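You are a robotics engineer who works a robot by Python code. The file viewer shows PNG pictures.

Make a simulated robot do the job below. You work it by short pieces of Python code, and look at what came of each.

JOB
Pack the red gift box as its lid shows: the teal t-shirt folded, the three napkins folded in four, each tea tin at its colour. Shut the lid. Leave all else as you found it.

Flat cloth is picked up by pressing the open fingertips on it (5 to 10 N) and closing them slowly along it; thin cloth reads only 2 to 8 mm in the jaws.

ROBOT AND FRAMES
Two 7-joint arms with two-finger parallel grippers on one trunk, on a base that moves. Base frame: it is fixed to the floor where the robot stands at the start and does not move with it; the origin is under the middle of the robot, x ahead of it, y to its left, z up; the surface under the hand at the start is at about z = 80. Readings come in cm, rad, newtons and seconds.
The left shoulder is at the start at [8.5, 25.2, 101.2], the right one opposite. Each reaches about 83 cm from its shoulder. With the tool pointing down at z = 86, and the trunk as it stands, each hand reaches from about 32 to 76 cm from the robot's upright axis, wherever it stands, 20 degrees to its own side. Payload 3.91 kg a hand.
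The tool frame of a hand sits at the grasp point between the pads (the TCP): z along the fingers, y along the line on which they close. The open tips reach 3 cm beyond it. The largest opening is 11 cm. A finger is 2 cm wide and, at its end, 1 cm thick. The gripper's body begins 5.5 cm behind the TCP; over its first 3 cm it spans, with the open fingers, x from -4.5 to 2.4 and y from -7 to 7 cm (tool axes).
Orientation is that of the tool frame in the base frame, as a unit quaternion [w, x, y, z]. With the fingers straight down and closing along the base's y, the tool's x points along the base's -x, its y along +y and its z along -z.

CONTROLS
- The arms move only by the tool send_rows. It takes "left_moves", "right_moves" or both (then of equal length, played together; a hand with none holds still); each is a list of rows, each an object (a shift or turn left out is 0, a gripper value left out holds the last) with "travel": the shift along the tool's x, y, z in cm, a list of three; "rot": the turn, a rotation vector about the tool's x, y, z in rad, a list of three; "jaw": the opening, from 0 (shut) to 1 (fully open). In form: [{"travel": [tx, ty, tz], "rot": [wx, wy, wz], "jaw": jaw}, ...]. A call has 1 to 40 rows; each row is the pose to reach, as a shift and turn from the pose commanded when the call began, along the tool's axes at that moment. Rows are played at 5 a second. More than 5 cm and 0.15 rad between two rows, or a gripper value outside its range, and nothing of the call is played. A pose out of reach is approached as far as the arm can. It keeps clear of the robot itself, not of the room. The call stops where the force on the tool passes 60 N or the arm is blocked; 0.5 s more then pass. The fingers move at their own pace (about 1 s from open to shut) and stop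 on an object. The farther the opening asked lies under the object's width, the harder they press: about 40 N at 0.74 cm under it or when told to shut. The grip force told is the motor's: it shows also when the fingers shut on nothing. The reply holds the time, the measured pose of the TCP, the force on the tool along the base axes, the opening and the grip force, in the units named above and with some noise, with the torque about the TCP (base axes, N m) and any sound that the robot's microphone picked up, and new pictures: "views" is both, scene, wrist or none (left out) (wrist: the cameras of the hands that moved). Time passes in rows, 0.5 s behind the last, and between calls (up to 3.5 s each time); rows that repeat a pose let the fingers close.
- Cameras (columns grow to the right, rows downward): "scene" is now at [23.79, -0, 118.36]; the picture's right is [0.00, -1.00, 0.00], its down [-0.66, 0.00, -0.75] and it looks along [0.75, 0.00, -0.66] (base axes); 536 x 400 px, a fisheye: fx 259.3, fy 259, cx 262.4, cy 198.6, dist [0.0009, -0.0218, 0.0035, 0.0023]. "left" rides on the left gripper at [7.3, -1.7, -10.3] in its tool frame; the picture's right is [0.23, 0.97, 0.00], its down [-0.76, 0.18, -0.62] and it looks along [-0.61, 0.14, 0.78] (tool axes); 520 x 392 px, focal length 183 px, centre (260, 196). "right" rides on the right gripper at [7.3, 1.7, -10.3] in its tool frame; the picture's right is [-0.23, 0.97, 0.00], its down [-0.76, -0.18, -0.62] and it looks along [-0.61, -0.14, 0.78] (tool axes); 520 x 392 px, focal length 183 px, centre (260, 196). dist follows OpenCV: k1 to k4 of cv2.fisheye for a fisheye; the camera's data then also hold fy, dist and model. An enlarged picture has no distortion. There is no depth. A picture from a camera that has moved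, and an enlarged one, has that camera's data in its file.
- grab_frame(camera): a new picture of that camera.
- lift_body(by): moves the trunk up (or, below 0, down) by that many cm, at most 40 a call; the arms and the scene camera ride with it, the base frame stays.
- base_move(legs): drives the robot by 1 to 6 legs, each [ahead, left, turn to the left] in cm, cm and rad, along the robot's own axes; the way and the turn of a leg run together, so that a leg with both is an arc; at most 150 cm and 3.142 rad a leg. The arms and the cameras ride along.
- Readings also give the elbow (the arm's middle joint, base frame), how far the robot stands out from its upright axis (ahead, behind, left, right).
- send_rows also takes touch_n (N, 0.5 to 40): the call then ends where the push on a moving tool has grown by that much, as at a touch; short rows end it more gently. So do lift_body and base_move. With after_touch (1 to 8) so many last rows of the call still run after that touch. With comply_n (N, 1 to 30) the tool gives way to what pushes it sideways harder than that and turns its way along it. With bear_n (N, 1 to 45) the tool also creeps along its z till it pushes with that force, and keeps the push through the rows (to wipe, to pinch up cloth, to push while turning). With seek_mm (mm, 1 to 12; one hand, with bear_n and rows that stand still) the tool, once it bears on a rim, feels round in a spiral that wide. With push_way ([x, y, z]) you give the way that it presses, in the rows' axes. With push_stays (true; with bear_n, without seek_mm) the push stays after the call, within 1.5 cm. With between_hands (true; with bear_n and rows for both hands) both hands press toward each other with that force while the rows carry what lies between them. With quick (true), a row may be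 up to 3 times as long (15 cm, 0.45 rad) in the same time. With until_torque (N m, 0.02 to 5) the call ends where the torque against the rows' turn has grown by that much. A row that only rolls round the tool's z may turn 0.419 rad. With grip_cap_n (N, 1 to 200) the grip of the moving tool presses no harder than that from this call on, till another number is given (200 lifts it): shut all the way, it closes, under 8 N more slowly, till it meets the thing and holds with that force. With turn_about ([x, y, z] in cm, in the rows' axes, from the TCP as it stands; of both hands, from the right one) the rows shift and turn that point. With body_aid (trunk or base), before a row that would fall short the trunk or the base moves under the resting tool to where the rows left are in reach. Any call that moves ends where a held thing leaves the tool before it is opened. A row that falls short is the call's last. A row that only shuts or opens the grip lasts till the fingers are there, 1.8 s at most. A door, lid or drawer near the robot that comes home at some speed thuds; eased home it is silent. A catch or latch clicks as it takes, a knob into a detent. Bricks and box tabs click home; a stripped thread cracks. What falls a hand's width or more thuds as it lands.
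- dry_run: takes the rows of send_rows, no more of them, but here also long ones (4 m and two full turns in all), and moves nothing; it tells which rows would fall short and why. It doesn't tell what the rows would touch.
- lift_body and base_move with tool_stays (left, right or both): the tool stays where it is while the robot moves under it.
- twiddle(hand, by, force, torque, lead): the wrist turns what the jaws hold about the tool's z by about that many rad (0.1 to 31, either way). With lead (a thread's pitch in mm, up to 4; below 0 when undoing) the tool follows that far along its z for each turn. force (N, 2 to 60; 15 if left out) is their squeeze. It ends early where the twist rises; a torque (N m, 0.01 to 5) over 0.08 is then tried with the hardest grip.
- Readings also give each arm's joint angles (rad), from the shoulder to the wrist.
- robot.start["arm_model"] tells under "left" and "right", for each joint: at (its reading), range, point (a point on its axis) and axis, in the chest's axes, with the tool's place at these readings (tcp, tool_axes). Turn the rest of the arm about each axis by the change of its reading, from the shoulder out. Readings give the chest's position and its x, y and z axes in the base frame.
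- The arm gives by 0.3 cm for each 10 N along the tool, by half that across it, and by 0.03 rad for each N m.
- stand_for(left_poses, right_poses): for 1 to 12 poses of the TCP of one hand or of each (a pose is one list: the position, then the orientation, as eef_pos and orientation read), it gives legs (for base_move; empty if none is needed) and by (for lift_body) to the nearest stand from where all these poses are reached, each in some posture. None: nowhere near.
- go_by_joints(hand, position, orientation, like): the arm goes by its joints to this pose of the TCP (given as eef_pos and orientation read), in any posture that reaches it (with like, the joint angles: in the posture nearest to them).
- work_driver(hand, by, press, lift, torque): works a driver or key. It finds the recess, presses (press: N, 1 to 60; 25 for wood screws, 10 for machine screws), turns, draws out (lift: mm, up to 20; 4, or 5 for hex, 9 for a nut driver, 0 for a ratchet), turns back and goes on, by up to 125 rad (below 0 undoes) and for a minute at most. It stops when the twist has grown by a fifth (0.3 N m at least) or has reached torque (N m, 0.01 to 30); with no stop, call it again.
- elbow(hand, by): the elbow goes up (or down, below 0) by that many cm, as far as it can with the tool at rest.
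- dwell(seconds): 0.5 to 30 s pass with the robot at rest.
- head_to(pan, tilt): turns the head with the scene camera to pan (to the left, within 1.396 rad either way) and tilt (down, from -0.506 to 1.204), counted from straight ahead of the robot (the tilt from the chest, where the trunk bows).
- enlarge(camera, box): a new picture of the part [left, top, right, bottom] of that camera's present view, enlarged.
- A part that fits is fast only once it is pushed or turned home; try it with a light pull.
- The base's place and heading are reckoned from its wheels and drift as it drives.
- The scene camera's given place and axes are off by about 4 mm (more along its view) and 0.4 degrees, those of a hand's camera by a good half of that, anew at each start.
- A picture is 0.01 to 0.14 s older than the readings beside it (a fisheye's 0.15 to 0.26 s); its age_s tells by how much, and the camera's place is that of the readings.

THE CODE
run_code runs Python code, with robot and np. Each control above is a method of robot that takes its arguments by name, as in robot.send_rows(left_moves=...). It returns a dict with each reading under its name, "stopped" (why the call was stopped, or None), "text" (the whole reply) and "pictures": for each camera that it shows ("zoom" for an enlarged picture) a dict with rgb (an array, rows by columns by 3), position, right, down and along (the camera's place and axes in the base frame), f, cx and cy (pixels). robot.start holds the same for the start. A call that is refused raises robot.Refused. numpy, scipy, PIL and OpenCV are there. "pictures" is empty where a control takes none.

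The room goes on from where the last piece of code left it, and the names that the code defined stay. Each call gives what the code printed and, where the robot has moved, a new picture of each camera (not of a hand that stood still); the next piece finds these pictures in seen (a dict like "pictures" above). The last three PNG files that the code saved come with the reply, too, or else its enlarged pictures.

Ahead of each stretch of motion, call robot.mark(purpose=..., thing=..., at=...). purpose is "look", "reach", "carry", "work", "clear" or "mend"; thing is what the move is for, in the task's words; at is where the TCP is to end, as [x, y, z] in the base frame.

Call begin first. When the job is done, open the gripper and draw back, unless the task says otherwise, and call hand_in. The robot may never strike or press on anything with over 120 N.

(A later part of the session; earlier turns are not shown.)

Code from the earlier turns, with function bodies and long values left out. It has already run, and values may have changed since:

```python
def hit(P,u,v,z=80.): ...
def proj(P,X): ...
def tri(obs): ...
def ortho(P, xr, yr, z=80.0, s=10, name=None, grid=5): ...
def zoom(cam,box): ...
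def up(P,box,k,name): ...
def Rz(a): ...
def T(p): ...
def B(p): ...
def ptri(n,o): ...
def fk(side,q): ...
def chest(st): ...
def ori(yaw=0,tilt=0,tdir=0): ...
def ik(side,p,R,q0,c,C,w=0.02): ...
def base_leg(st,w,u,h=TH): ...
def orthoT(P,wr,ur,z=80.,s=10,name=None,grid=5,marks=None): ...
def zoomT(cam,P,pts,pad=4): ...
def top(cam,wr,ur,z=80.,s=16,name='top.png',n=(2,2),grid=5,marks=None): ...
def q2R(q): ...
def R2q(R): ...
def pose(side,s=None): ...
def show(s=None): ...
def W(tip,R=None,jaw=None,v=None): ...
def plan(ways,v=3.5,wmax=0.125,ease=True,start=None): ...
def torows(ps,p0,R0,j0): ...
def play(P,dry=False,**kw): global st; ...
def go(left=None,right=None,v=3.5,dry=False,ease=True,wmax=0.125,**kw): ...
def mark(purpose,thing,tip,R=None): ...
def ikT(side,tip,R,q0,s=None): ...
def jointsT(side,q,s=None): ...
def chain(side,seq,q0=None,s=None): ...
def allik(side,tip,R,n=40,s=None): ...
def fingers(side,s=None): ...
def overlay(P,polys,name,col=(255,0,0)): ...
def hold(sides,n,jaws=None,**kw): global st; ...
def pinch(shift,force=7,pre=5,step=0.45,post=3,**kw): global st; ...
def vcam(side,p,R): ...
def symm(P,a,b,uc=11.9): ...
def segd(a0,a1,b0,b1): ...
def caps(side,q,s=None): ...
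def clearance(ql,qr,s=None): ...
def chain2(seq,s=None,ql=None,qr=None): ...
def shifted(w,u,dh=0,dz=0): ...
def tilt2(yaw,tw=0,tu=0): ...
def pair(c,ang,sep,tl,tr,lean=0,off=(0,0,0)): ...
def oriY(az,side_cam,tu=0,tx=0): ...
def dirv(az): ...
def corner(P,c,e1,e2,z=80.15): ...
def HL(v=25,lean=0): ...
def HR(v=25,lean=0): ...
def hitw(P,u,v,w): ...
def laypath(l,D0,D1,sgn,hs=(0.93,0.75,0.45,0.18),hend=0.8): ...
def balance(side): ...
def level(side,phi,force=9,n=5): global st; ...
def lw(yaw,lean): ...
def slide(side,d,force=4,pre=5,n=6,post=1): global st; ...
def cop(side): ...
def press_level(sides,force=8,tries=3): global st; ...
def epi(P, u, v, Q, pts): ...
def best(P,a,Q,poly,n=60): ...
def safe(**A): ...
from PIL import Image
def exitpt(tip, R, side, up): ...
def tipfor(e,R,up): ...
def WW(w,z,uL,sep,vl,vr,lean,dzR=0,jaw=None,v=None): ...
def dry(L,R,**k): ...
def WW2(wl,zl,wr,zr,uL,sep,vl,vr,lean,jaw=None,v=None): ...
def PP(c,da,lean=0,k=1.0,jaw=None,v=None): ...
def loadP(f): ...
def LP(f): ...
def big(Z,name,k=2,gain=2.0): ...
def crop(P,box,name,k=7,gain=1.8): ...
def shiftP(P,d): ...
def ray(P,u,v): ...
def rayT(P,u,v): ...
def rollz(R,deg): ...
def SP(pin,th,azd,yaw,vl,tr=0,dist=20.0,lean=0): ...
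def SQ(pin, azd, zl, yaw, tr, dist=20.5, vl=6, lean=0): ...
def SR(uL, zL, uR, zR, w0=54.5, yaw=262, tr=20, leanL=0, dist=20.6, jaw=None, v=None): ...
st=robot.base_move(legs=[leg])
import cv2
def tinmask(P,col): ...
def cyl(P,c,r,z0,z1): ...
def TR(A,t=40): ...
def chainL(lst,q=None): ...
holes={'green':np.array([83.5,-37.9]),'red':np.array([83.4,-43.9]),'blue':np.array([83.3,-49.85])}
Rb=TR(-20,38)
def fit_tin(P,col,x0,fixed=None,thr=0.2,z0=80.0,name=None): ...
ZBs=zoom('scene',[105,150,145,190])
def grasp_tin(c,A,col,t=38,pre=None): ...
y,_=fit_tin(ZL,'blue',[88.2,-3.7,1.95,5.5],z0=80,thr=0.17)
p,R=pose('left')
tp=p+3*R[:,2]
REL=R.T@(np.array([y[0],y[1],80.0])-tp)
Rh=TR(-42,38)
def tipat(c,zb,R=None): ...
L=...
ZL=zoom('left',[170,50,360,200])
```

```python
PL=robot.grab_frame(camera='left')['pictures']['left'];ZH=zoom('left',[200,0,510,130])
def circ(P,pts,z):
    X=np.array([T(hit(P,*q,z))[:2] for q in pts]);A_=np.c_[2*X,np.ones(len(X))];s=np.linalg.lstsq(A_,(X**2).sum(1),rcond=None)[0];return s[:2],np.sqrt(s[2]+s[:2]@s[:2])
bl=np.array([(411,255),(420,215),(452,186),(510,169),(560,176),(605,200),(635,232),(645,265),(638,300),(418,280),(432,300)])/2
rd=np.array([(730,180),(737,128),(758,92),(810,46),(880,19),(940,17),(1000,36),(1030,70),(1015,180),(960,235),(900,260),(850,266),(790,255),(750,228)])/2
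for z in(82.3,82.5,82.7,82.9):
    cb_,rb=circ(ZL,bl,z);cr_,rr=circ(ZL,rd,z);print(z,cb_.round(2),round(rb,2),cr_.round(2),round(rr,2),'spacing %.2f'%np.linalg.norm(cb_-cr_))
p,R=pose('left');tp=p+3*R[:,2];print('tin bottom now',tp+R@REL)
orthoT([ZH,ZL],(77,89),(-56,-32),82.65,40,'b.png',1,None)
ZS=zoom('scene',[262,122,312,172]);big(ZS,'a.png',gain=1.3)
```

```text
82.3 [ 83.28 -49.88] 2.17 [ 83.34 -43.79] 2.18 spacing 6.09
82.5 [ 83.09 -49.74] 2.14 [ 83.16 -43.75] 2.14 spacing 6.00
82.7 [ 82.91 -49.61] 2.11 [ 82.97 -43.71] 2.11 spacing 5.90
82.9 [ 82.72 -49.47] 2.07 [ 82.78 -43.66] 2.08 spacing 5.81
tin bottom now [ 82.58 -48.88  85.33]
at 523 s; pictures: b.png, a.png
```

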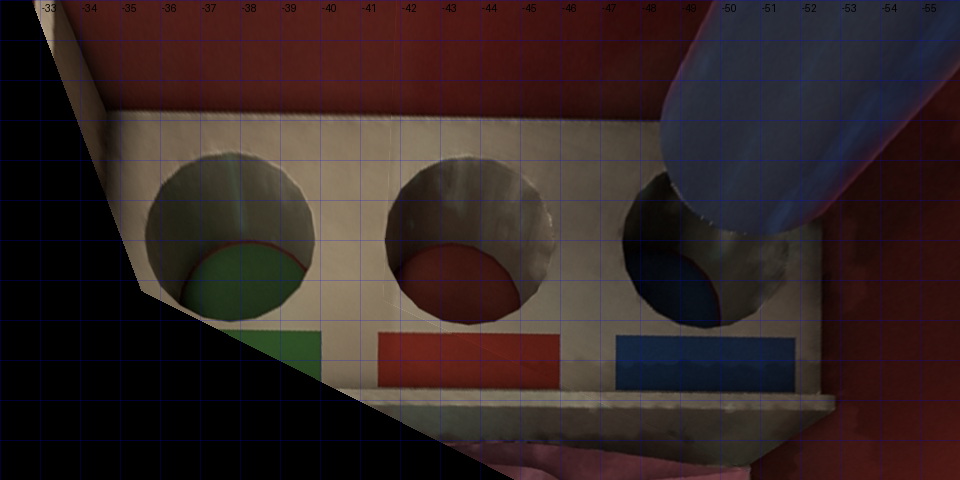

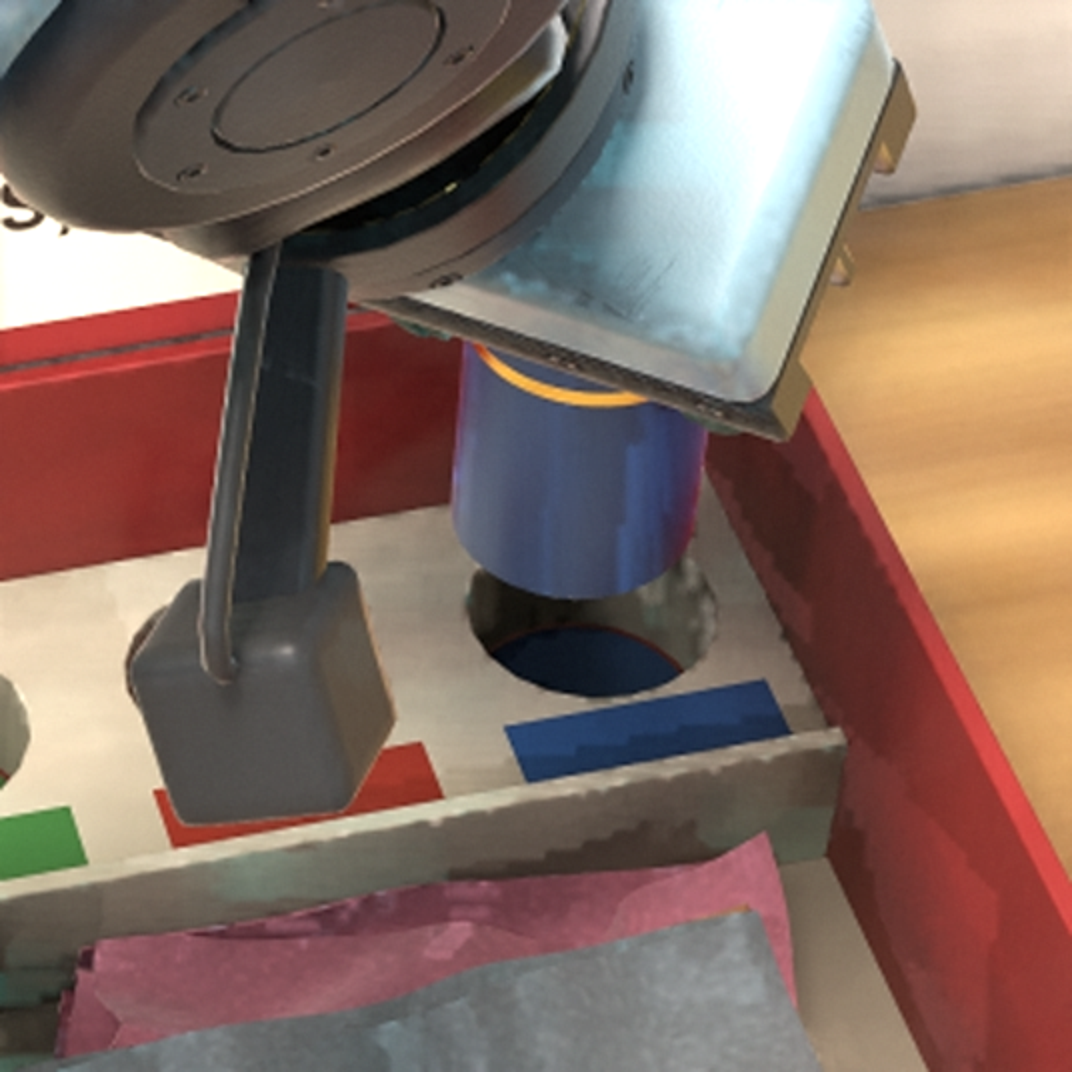

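```python
tb=np.array([(455,520),(480,565),(530,593),(575,598),(630,588),(680,555),(695,520)])/2
hb=np.array([(467,600),(490,655),(540,688),(600,697),(660,685),(705,650),(716,605)])/2
tl_=np.array([(420,335),(445,308),(480,293),(520,289),(570,296),(615,316),(645,342),(656,368)])/2
for z in(82.3,82.5,82.7,82.9):
    ch,rh=circ(ZS,hb,z);ct,rt=circ(ZS,tb,85.33);cl,rl=circ(ZL,bl,z);ctl,rtl=circ(ZL,tl_,85.33)
    print(z,'scene offset',(ch-ct).round(2),'r %.2f %.2f'%(rh,rt),'| left offset',(cl-ctl).round(2),'tin',ctl.round(2),round(rtl,2))
```

```text
82.3 scene offset [ 0.75 -0.87] r 2.16 1.99 | left offset [ 0.65 -0.98] tin [ 82.63 -48.9 ] 2.02
82.5 scene offset [ 0.55 -0.79] r 2.15 1.99 | left offset [ 0.47 -0.85] tin [ 82.63 -48.9 ] 2.02
82.7 scene offset [ 0.36 -0.7 ] r 2.14 1.99 | left offset [ 0.28 -0.71] tin [ 82.63 -48.9 ] 2.02
82.9 scene offset [ 0.16 -0.62] r 2.13 1.99 | left offset [ 0.1  -0.58] tin [ 82.63 -48.9 ] 2.02
at 523 s; pictures: none, as the robot has not moved
```

```python
p,R=pose('left');tp=p+3*R[:,2];t1=tp+[0.5,-0.87,0]
safe(left=[W(t1+[0,0,-1.4],Rh,v=0.8),W(t1+[0,0,-2.3],Rh,v=0.5),W(t1+[0,0,-3.2],Rh,v=0.25),W(t1+[0,0,-4.5],Rh,v=0.4)],v=0.8,touch_n=3);show()
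p,R=pose('left');print('tin bottom',p+3*R[:,2]+R@REL)
ZL=zoom('left',[170,60,360,210]);big(ZL,'a.png',gain=1.3)
```

```text
t 525.7 stopped: None
  left tcp [ 81.93 -48.73  87.34] tip [ 83.28 -49.97  84.97] F [-0.3  0.5 -0.4] w 3.85 g 39.6 q [ 1.79  0.03 -1.59  1.02  0.98 -0.88  0.7 ]
  right tcp [ 62.04 -62.49 101.94] tip [ 62.05 -61.97  98.99] F [ 0.2 -0.3 -0.7] w 4.61 g 0.1 q [ 1.94  0.83 -1.29  1.68  1.69 -1.7  -0.96]
   ["left joints allow a turn about the tool's z of: [3.84, -2.967]"]
tin bottom [ 83.09 -49.75  80.79]
at 526 s; pictures: scene, left, a.png
```

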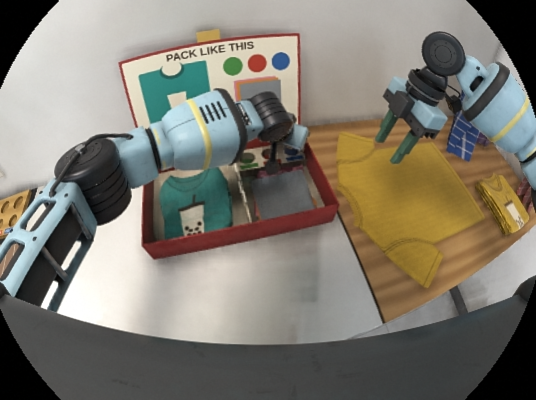

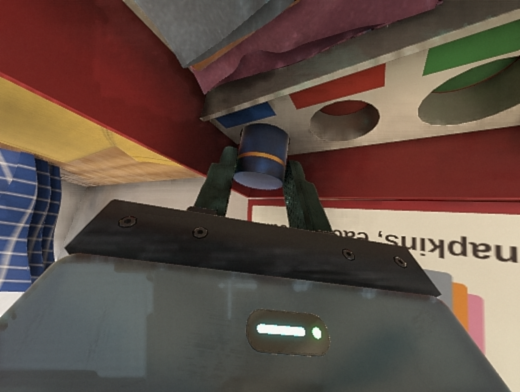

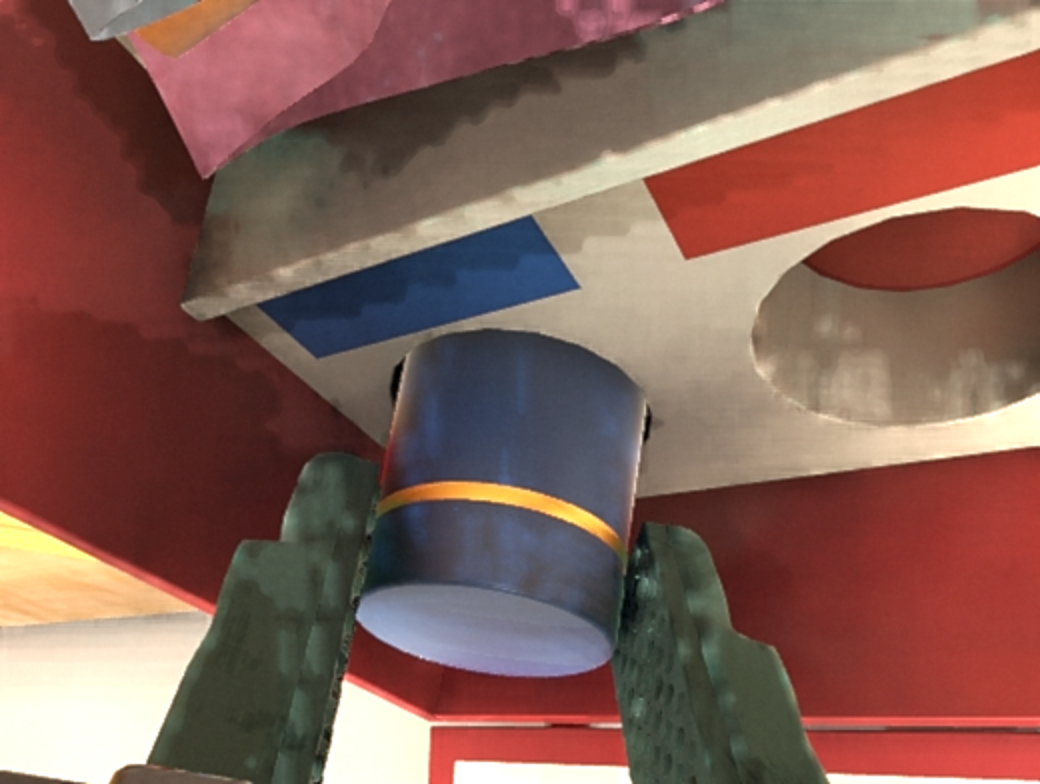

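```python
def seat_release(col):
    p,R=pose('left');tp=p+3*R[:,2]
    go(left=[W(tp+[0,0,-0.55],Rh,v=0.3)],v=0.3,ease=False,touch_n=2.5);show()
    p,R=pose('left');tp=p+3*R[:,2];print('tin bottom',tp+R@REL)
    mark('clear',col+' tea tin',tp-5*Rh[:,2],Rh)
    hold(['left'],3,jaws=[4.2,4.55,4.55]);return tp
tp=seat_release('blue');show()
for A,t in((-165,38),(-175,38),(-180,42)):
    Rr_=TR(A,t);c=np.array([41,-4,84.2])
    L=[W(tp-3.5*Rh[:,2],Rh,4.55,v=1.3),W([76,-42,95],TR(-50,35),5),W([65,-24,95],TR(-100,30),5.5),W([54,-7,91],TR(-145,34),6),W(c-6*Rr_[:,2]+2*dirv(A+180),Rr_,6),W(c+0.35*dirv(A),Rr_,6)]
    print(A,t,dry(L,None,v=3.2))
```

```text
t 526.6 stopped: None
  left tcp [ 81.85 -48.8   86.86] tip [ 83.24 -50.03  84.5 ] F [-0.1 -0.   0.6] w 3.85 g 38.7 q [ 1.78  0.03 -1.59  1.02  0.96 -0.87  0.71]
  right tcp [ 62.03 -62.48 101.95] tip [ 62.04 -61.96  99.  ] F [ 0.2 -0.5 -0.6] w 4.61 g 0.1 q [ 1.94  0.83 -1.29  1.68  1.69 -1.7  -0.96]
   ["left joints allow a turn about the tool's z of: [3.84, -2.967]"]
tin bottom [ 83.07 -49.82  80.32]
t 527.6 stopped: None
  left tcp [ 81.87 -48.75  86.73] tip [ 83.24 -49.99  84.37] F [ 0.1  0.3 -0.1] w 4.57 g 0.1 q [ 1.78  0.03 -1.59  1.02  0.96 -0.87  0.71]
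  right tcp [ 62.04 -62.49 101.94] tip [ 62.05 -61.97  98.99] F [ 0.2 -0.5 -0.7] w 4.61 g 0.1 q [ 1.94  0.83 -1.29  1.68  1.69 -1.7  -0.96]
   ["left joints allow a turn about the tool's z of: [3.84, -2.967]"]
-165 38 (28, ['every row is in reach'])
-175 38 (29, ['every row is in reach'])
-180 42 (30, ['every row is in reach'])
at 528 s; pictures: scene, left
```

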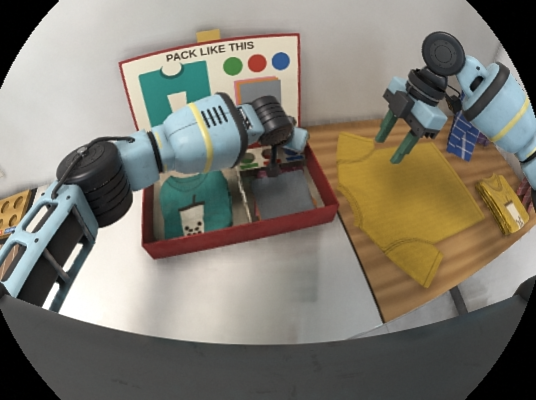

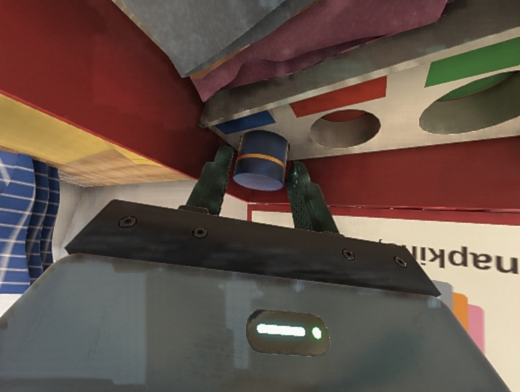

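```python
holes['red']=np.array([83.27,-43.8]);holes['green']=np.array([83.33,-37.8])
A=-165;Rr_=TR(A,38);c=np.array([41,-4,84.2])
L=[W(tp-3.5*Rh[:,2],Rh,4.55,v=1.3),W([76,-42,95],TR(-50,35),5),W([65,-24,95],TR(-100,30),5.5),W([54,-7,91.5],TR(-145,34),6),W(c-6*Rr_[:,2]+2*dirv(A+180),Rr_,6.5)]
mark('reach','red tea tin',c,Rr_)
safe(left=L,v=3.2);show()
ZL=zoom('left',[200,70,330,190]);big(ZL,'a.png',gain=1.1)
print(fit_tin(ZL,'red',[41,-4,1.97,5.5],thr=0.3,name='b.png'))
ZS=zoom('scene',[230,130,350,250]);big(ZS,'c.png',gain=1.3)
```

```text
t 533.1 stopped: None
  left tcp [48.14 -2.15 91.32] tip [46.36 -2.62 88.95] F [ 0.1  0.1 -0.1] w 6.44 g 0.0 q [ 1.6   1.46 -1.45  2.34  1.98 -1.52 -1.8 ]
  right tcp [ 62.05 -62.5  101.94] tip [ 62.06 -61.97  98.99] F [ 0.5 -0.7 -0.7] w 4.61 g 0.0 q [ 1.94  0.83 -1.29  1.68  1.69 -1.7  -0.96]
   ["left joints allow a turn about the tool's z of: [1.222, -4.712]"]
(array([41.42, -4.46,  1.95,  5.58]), 0.73)
at 533 s; pictures: scene, left, a.png, b.png, c.png
```

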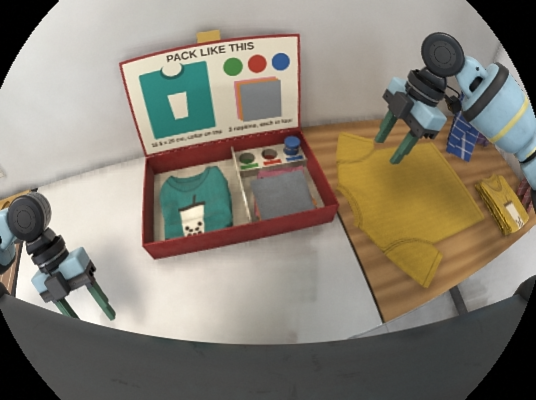

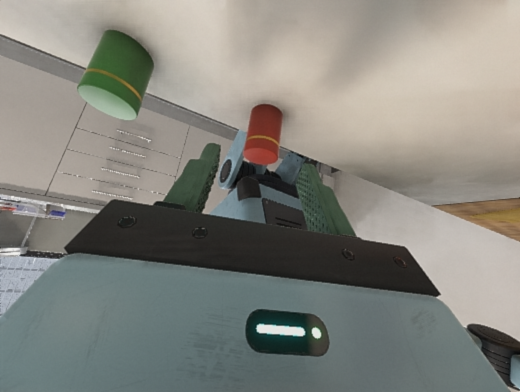

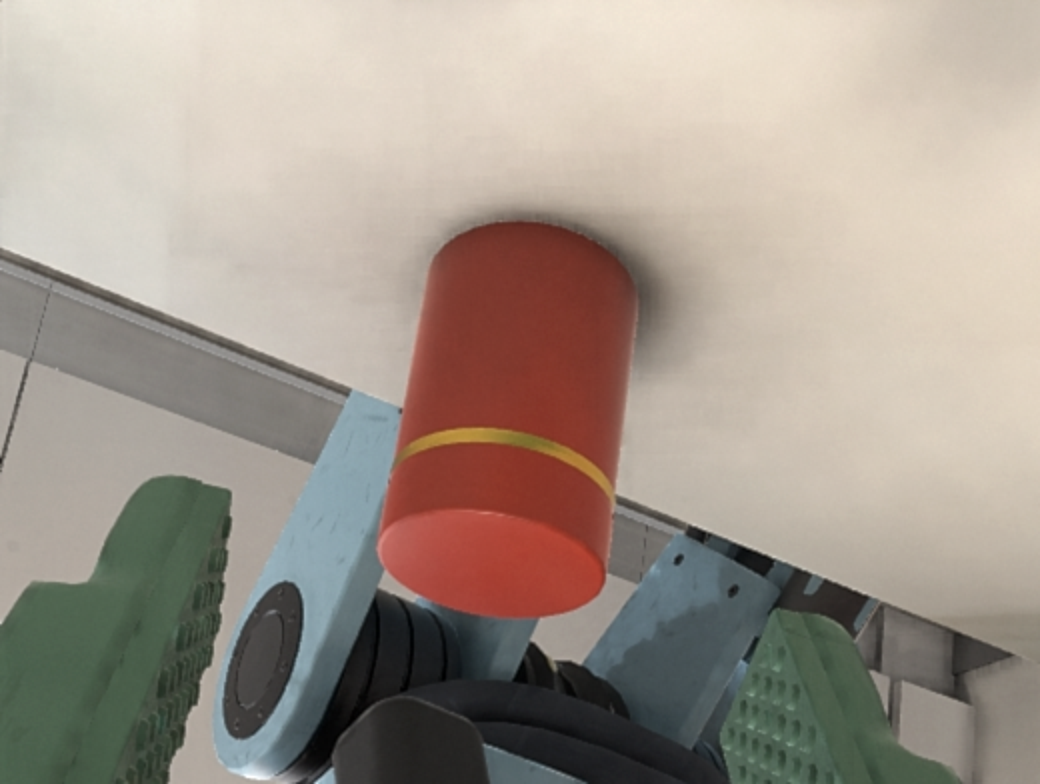

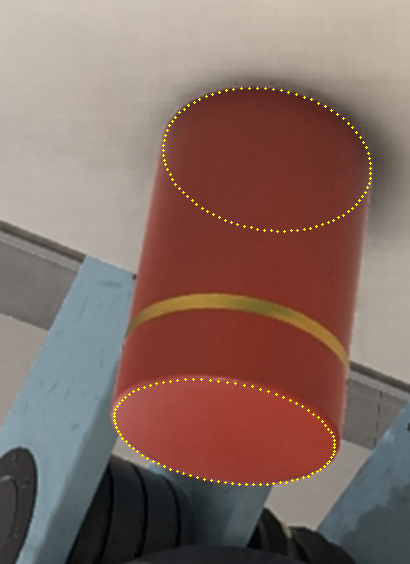

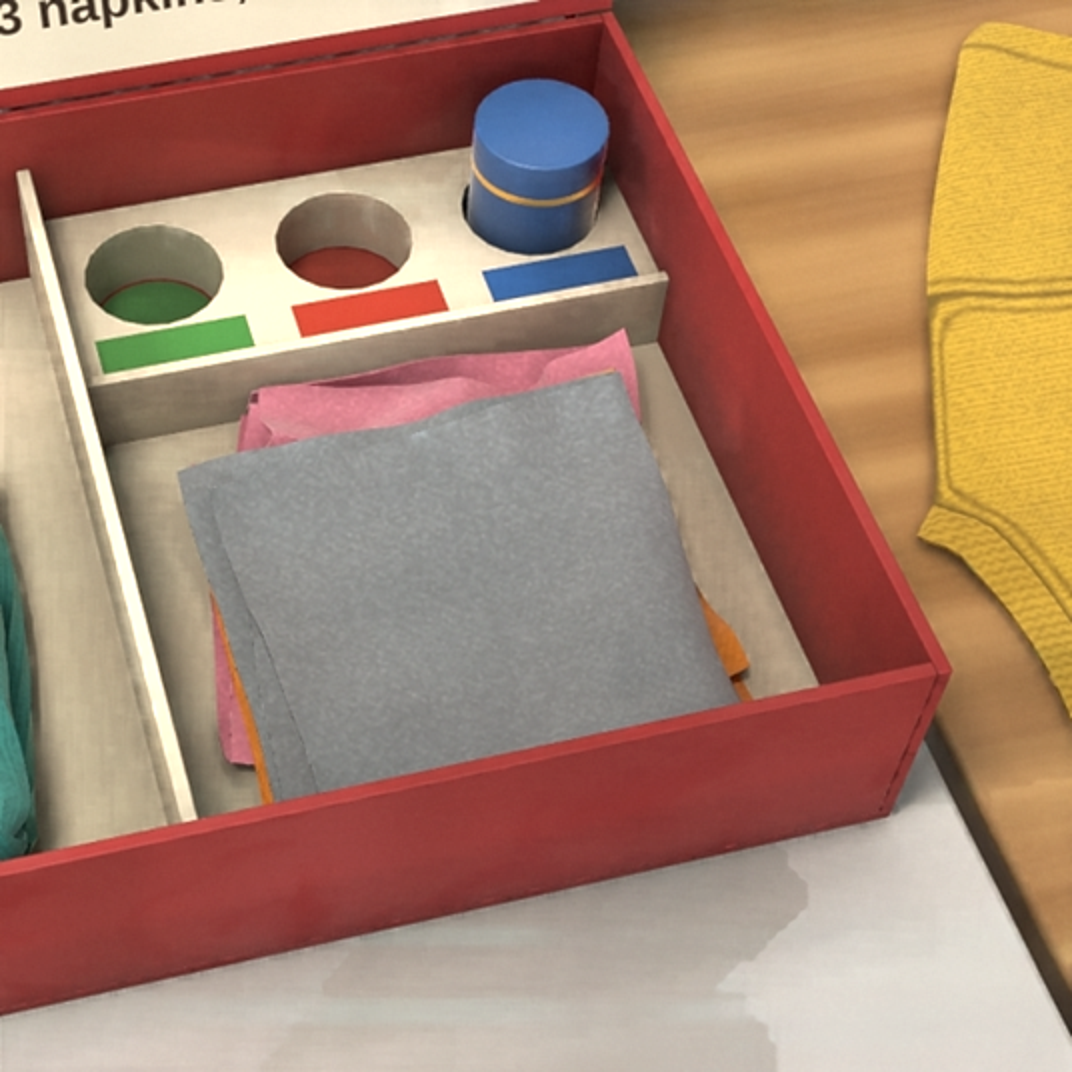

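```python
ZG=zoom('left',[60,15,175,135]);yg,_=fit_tin(ZG,'green',[41,10,1.97,5.5],thr=0.15);print('green',yg)
grasp_tin([41.35,-4.47],-165,'red')
def inhand(col,c,thr):
    Z=zoom('left',[180,70,350,220]);big(Z,'a.png',gain=1.1)
    r=[fit_tin(Z,col,[c[0],c[1],1.96,5.5],z0=z0,thr=thr,name='b.png' if z0==80 else None) for z0 in(79.8,80,80.2)];print(r)
    rr=[x[0][2] for x in r][::-1];z0=np.interp(1.96,rr,[80.2,80,79.8]);y,_=fit_tin(Z,col,[c[0],c[1],1.96,5.5],z0=z0,thr=thr)
    p,R=pose('left');rel=R.T@(np.array([y[0],y[1],z0])-p-3*R[:,2]);print('rel',rel,'z0',z0);return rel
REL_b=REL.copy();REL=inhand('red',[41.35,-4.47],0.3)
```

```text
green [41.31  9.92  2.02  5.07]
t 536.4 stopped: None
  left tcp [42.88 -4.09 86.59] tip [41.1  -4.58 84.22] F [0. 0. 0.] w 3.85 g 38.9 q [ 1.56  1.43 -1.64  2.45  1.79 -1.33 -1.72]
  right tcp [ 62.04 -62.49 101.94] tip [ 62.05 -61.97  98.99] F [ 0.2 -0.6 -0.7] w 4.61 g 0.0 q [ 1.94  0.83 -1.29  1.68  1.69 -1.7  -0.96]
   ["left joints allow a turn about the tool's z of: [1.222, -4.712]"]
[(array([41.41, -4.45,  1.93,  5.7 ]), 0.8), (array([41.65, -4.35,  1.9 ,  5.6 ]), 0.8), (array([41.89, -4.25,  1.86,  5.49]), 0.8)]
rel [ 2.97 -0.07  3.29] z0 79.8
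at 536 s; pictures: scene, left, a.png, b.png
```

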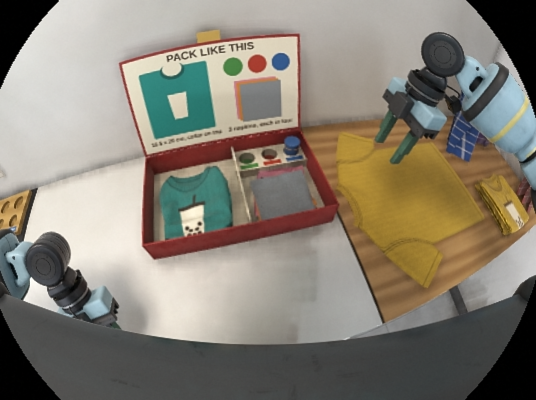

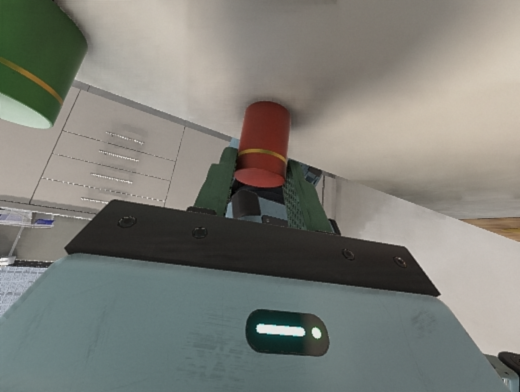

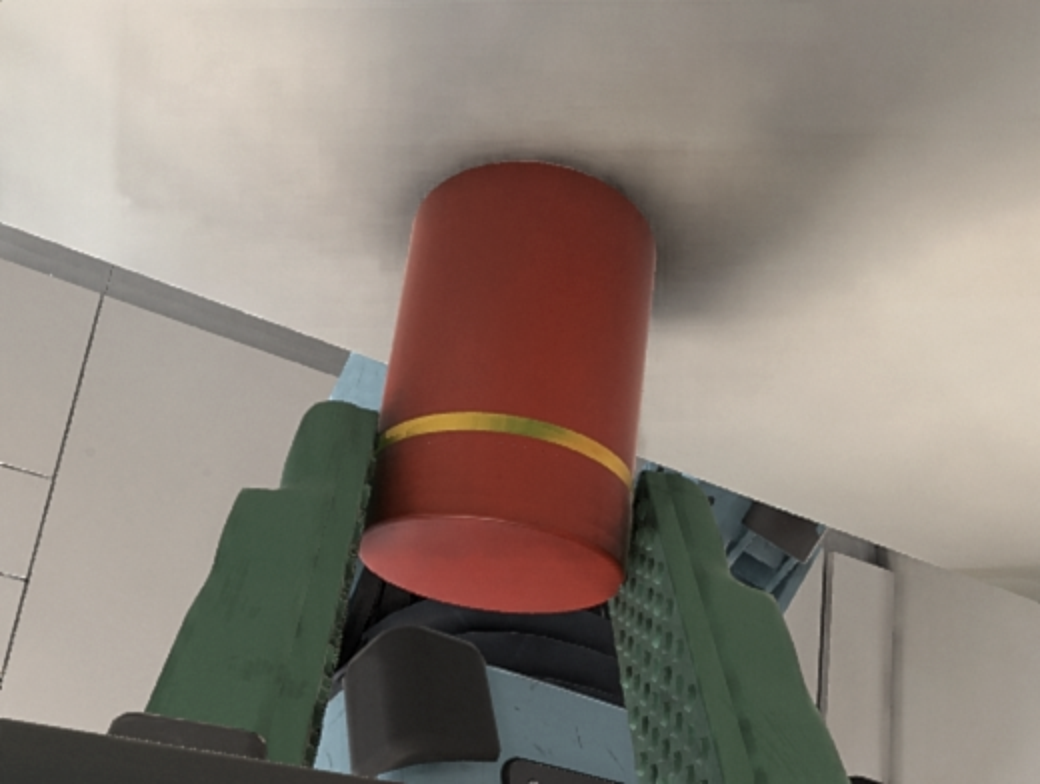

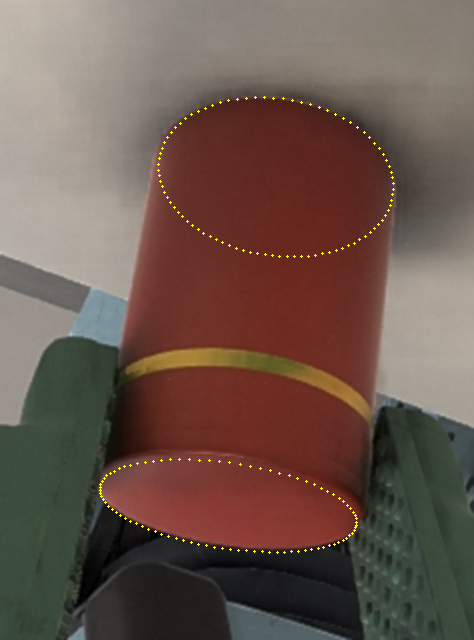

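```python
def carry_tin(col,via):
    p,R=pose('left');tp=p+3*R[:,2]
    L=[W(tp+[0.5,0,2],R,v=1.5)]+via+[W(tipat(holes[col]+[-2.5,2.2],89.3),Rh),W(tipat(holes[col]+[-0.2,0.2],84.2),Rh,v=1.5)]
    mark('carry',col+' tea tin',tipat(holes[col],80.4),Rh)
    safe(left=L,v=3.2);show()
    p,R=pose('left');print('tin bottom',p+3*R[:,2]+R@REL)
    Z=zoom('left',[170,50,360,200]);big(Z,'a.png',gain=1.3);return Z
ZL=carry_tin('red',[W([48,-5,91],TR(-155,38)),W([59,-15,96],TR(-110,38)),W([72,-31,96],TR(-60,38))])
ZS=zoom('scene',[245,128,295,178]);big(ZS,'b.png',gain=1.3)
```

```text
t 542.5 stopped: None
  left tcp [ 82.06 -42.42  90.77] tip [ 83.43 -43.64  88.4 ] F [-0.   0.6 -0.5] w 3.85 g 39.5 q [ 1.82  0.26 -1.55  1.31  0.97 -0.97  0.73]
  right tcp [ 62.04 -62.49 101.94] tip [ 62.05 -61.97  98.99] F [ 0.1 -0.6 -0.4] w 4.61 g 0.1 q [ 1.94  0.83 -1.29  1.68  1.69 -1.7  -0.96]
   ["left joints allow a turn about the tool's z of: [4.014, -3.142]"]
tin bottom [ 83.15 -43.46  83.98]
at 542 s; pictures: scene, left, a.png, b.png
```

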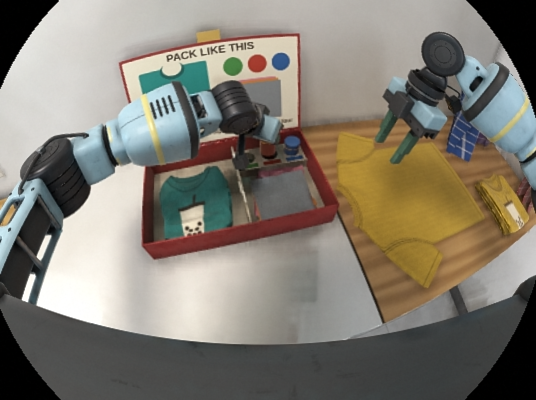

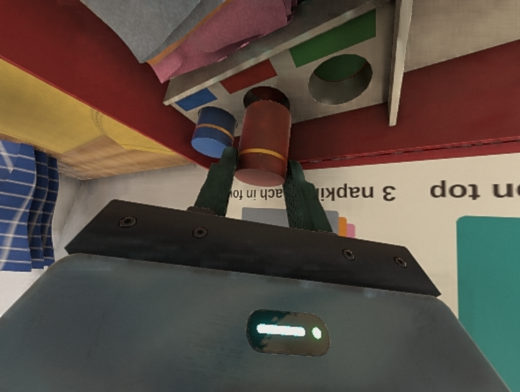

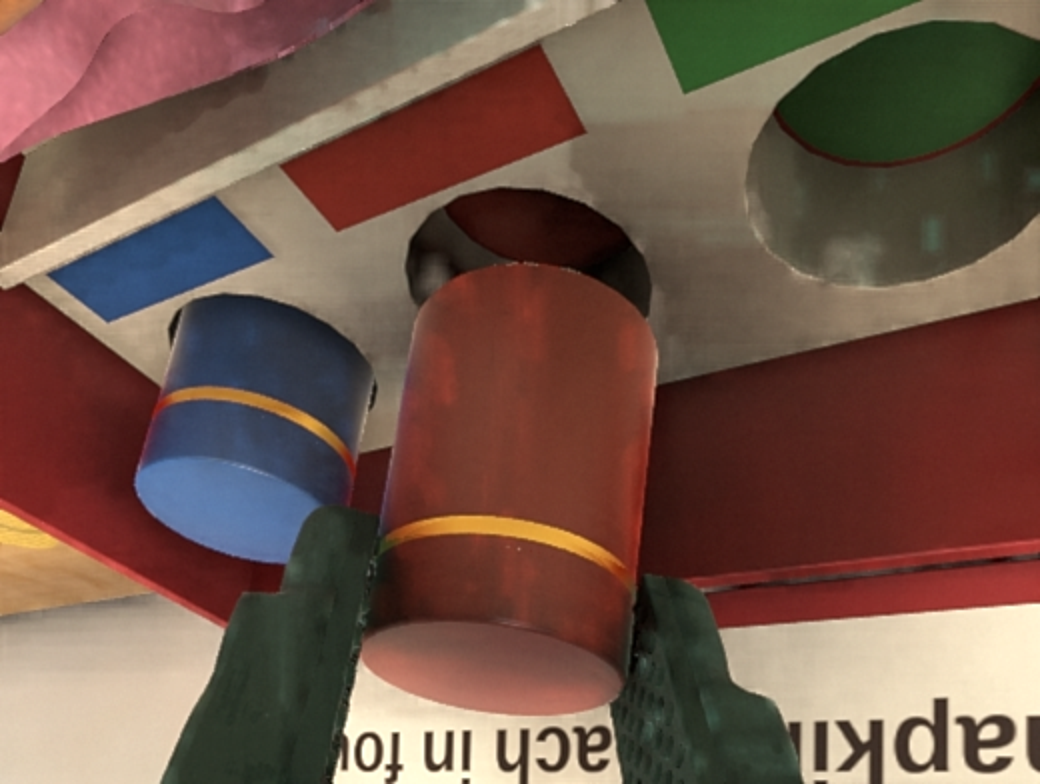

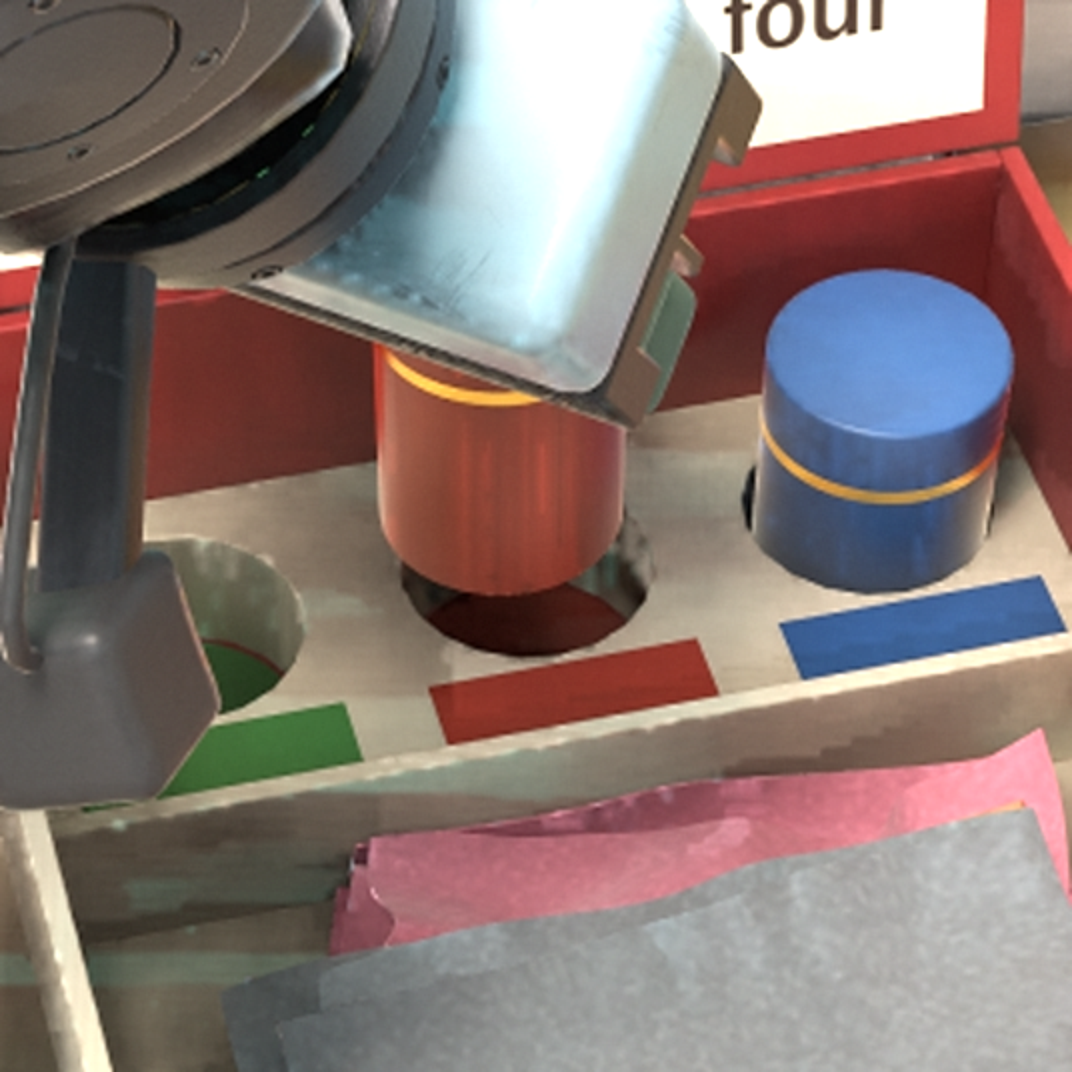

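```python
hl=np.array([(405,270),(412,238),(440,208),(475,191),(510,187),(555,192),(600,213),(635,245),(650,280),(648,312),(413,300)])/2
tl_=np.array([(414,318),(430,294),(470,271),(520,262),(570,268),(615,290),(645,318),(657,345)])/2
hs=np.array([(401,575),(415,612),(455,643),(520,656),(580,648),(630,620),(654,575),(640,525)])/2
ts=np.array([(381,515),(398,555),(440,584),(500,595),(560,584),(605,555),(624,515)])/2
for zt in(83.9,84.0,84.1,84.2):
    cl,rl=circ(ZL,hl,82.45);ctl,rtl=circ(ZL,tl_,zt);ch,rh=circ(ZS,hs,82.45);ct,rt=circ(ZS,ts,zt)
    print(zt,'left: hole',cl.round(2),round(rl,2),'offset',(cl-ctl).round(2),'r',round(rtl,2),'| scene offset',(ch-ct).round(2),'r %.2f %.2f'%(rh,rt))
gl=np.array([(747,190),(755,145),(778,105),(830,55),(890,27),(945,20),(1000,26),(1030,215),(970,265),(900,285),(850,286),(795,270),(760,240)])/2
print('green hole',circ(ZL,gl,82.45))
```

```text
83.9 left: hole [ 83.16 -43.79] 2.12 offset [ 0.02 -0.37] r 2.05 | scene offset [ 0.03 -0.47] r 2.19 2.04
84.0 left: hole [ 83.16 -43.79] 2.12 offset [ 0.13 -0.44] r 2.03 | scene offset [ 0.13 -0.5 ] r 2.19 2.04
84.1 left: hole [ 83.16 -43.79] 2.12 offset [ 0.24 -0.52] r 2.01 | scene offset [ 0.23 -0.53] r 2.19 2.04
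84.2 left: hole [ 83.16 -43.79] 2.12 offset [ 0.34 -0.59] r 1.99 | scene offset [ 0.33 -0.56] r 2.19 2.03
green hole (array([ 83.26, -37.79]), np.float64(2.1307714285228547))
at 542 s; pictures: none, as the robot has not moved
```

```python
def insert(dw,du,zb):
    p,R=pose('left');tp=p+3*R[:,2];t1=tp+[dw,du,0]
    safe(left=[W(t1+[0,0,82.95-zb],Rh,v=0.5),W(t1+[0,0,82.1-zb],Rh,v=0.25),W(t1+[0,0,80.3-zb],Rh,v=0.4)],v=0.8,touch_n=3);show()
    p,R=pose('left');t2=p+3*R[:,2];print('tin bottom z',zb+t2[2]-tp[2]);return zb+t2[2]-tp[2]
zb=insert(0.22,-0.51,84.05)
ZL=zoom('left',[170,60,360,210]);big(ZL,'a.png',gain=1.3)
```

```text
t 545.5 stopped: None
  left tcp [ 82.26 -42.89  86.98] tip [ 83.63 -44.13  84.61] F [-0.2  0.3 -0.3] w 3.85 g 39.3 q [ 1.77  0.22 -1.58  1.24  0.93 -0.9   0.74]
  right tcp [ 62.04 -62.49 101.94] tip [ 62.05 -61.97  98.99] F [ 0.1 -0.6 -0.3] w 4.61 g 0.0 q [ 1.94  0.83 -1.29  1.68  1.69 -1.7  -0.96]
   ["left joints allow a turn about the tool's z of: [4.014, -3.142]"]
tin bottom z 80.26469470599424
at 545 s; pictures: scene, left, a.png
```

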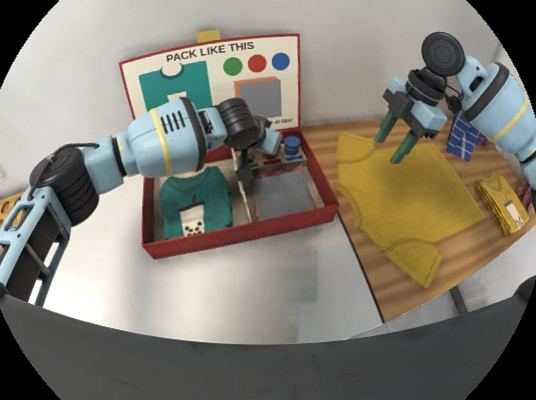

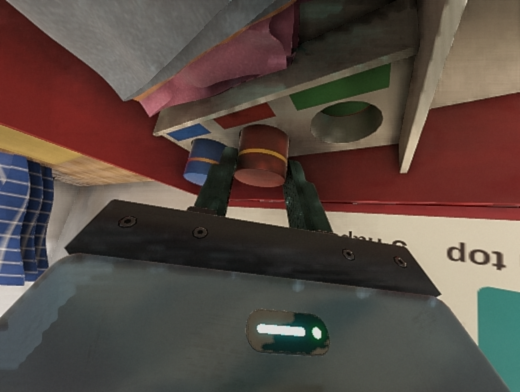

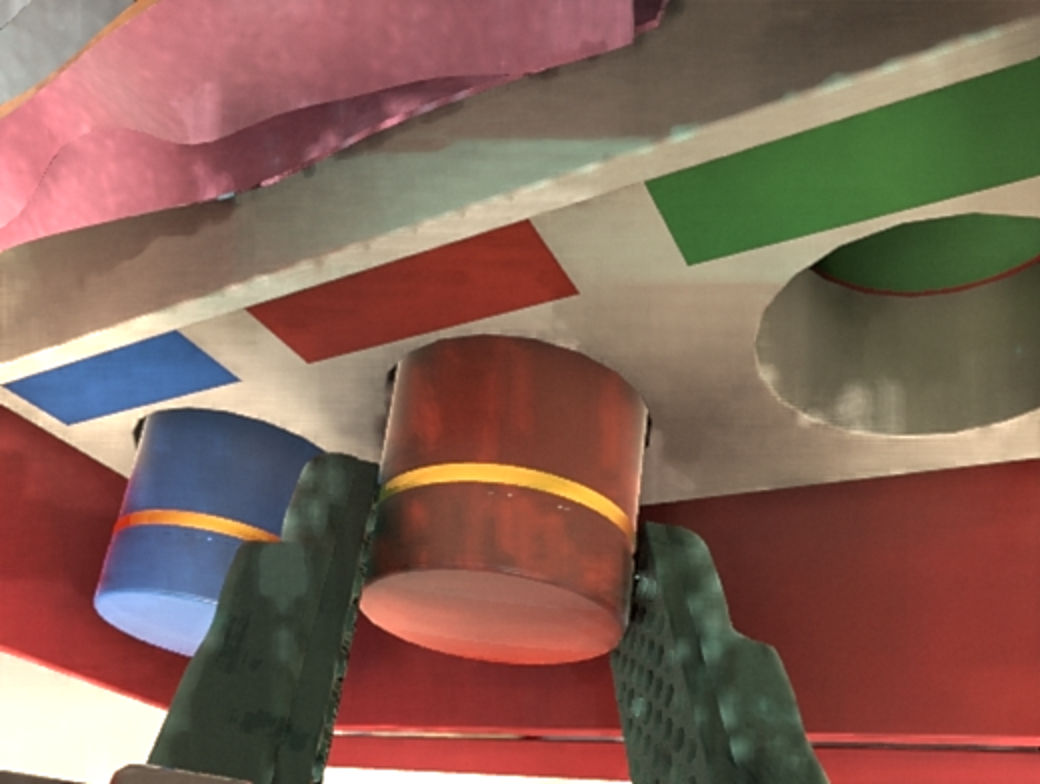

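```python
p,R=pose('left');tp=p+3*R[:,2]
mark('clear','red tea tin',tp-4*Rh[:,2],Rh);hold(['left'],3,jaws=[4.2,4.6,4.6])
A=-125;Rg_=TR(A,38);c=np.array([41.3,9.9,84.2])
L=[W(tp-3.5*Rh[:,2],Rh,4.6,v=1.3),W([76,-35,95],TR(-50,35),5),W([65,-13,95],TR(-80,33),5.5),W([53,8,92],TR(-110,36),6),W(c-6*Rg_[:,2]+2*dirv(A+180),Rg_,6.5)]
mark('reach','green tea tin',c,Rg_)
safe(left=L,v=3.4);show()
ZL=zoom('left',[200,70,330,190]);big(ZL,'a.png',gain=1.1)
print(fit_tin(ZL,'green',[41.3,9.9,1.97,5.5],thr=0.12,name='b.png'))
```

```text
t 552.0 stopped: None
  left tcp [45.45 16.05 91.3 ] tip [44.39 14.54 88.94] F [-0.2  0.3 -0.3] w 6.48 g 0.1 q [ 1.79  2.12 -1.74  2.11  2.11 -1.49 -2.07]
  right tcp [ 62.05 -62.48 101.94] tip [ 62.06 -61.96  98.99] F [ 0.2 -0.7 -0.7] w 4.61 g 0.0 q [ 1.94  0.83 -1.29  1.68  1.69 -1.7  -0.96]
   ["left joints allow a turn about the tool's z of: [1.047, -5.76]"]
(array([40.99, 10.06,  2.  ,  5.63]), 0.74)
at 552 s; pictures: scene, left, a.png, b.png
```

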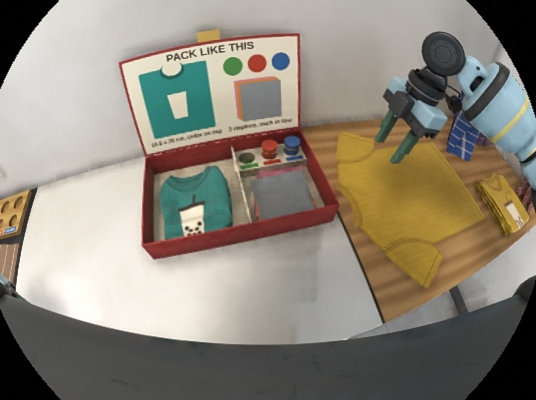

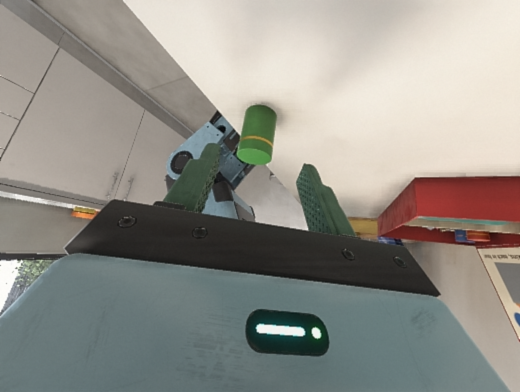

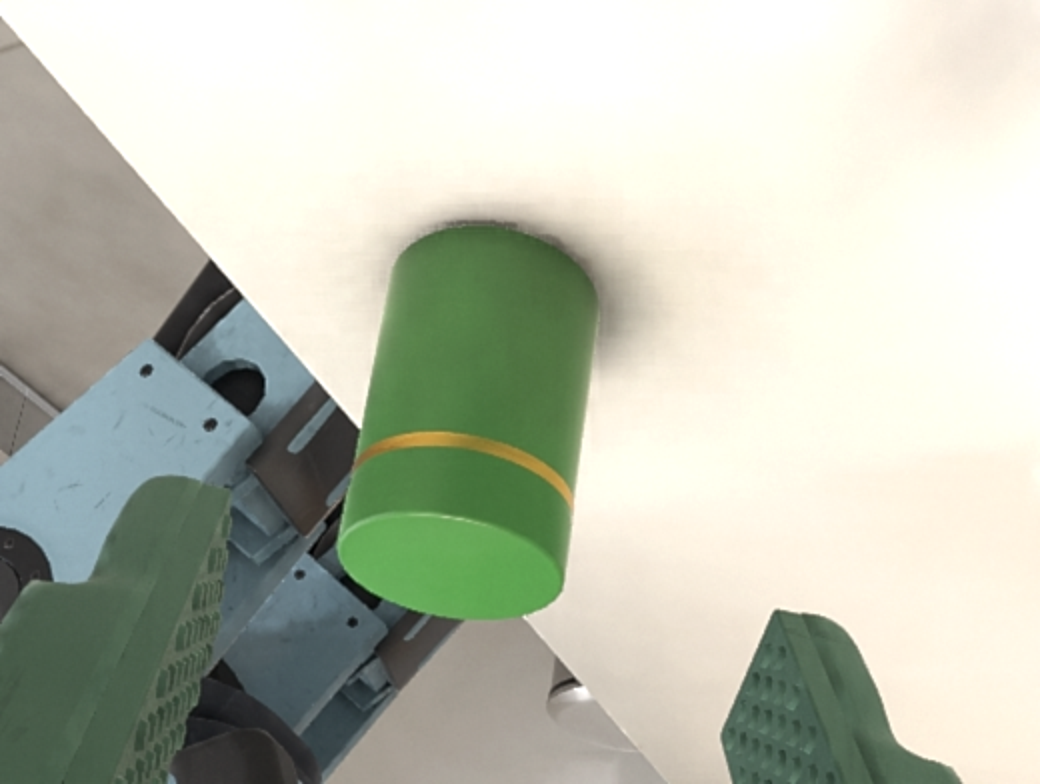

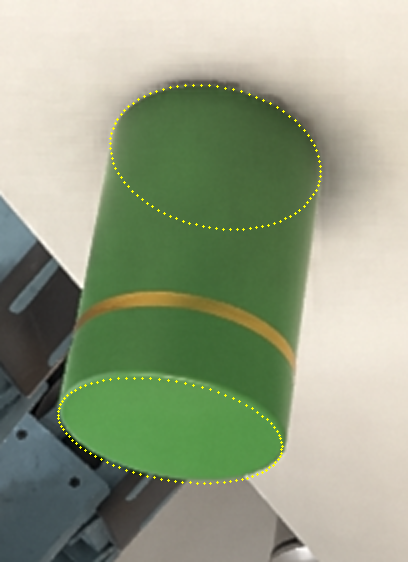

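```python
if grasp_tin([41.0,10.06],-125,'green') and 3.6<st['left_width']<4.2:
    ZGh=zoom('left',[180,70,350,220]);big(ZGh,'c.png',gain=1.1)
    holes['green']=np.array([83.3,-37.82])
    ZL=carry_tin('green',[W([48,8,91.5],TR(-115,38)),W([61,-7,96],TR(-80,38)),W([73,-25,96],TR(-52,38))])
    ZS=zoom('scene',[222,132,272,182]);big(ZS,'b.png',gain=1.3)
```

```text
t 555.1 stopped: None
  left tcp [41.92 11.23 86.51] tip [40.86  9.71 84.15] F [-0.   0.4  0.1] w 3.85 g 38.9 q [ 1.78  2.12 -1.93  2.26  1.98 -1.26 -2.02]
  right tcp [ 62.04 -62.49 101.94] tip [ 62.05 -61.97  98.99] F [ 0.1 -0.7 -0.7] w 4.61 g 0.1 q [ 1.94  0.83 -1.29  1.68  1.69 -1.7  -0.96]
   ["left joints allow a turn about the tool's z of: [1.047, -5.76]"]
t 561.3 stopped: None
  left tcp [ 82.02 -36.57  90.92] tip [ 83.39 -37.79  88.55] F [-0.1  0.4 -0.4] w 3.85 g 38.8 q [ 1.81  0.43 -1.53  1.49  0.97 -0.98  0.72]
  right tcp [ 62.04 -62.49 101.95] tip [ 62.05 -61.97  99.  ] F [ 0.3 -0.4 -0.6] w 4.61 g 0.1 q [ 1.94  0.83 -1.29  1.68  1.69 -1.7  -0.96]
   ["left joints allow a turn about the tool's z of: [4.189, -3.142]"]
tin bottom [ 83.1  -37.6   84.13]
at 561 s; pictures: scene, left, c.png, a.png, b.png
```

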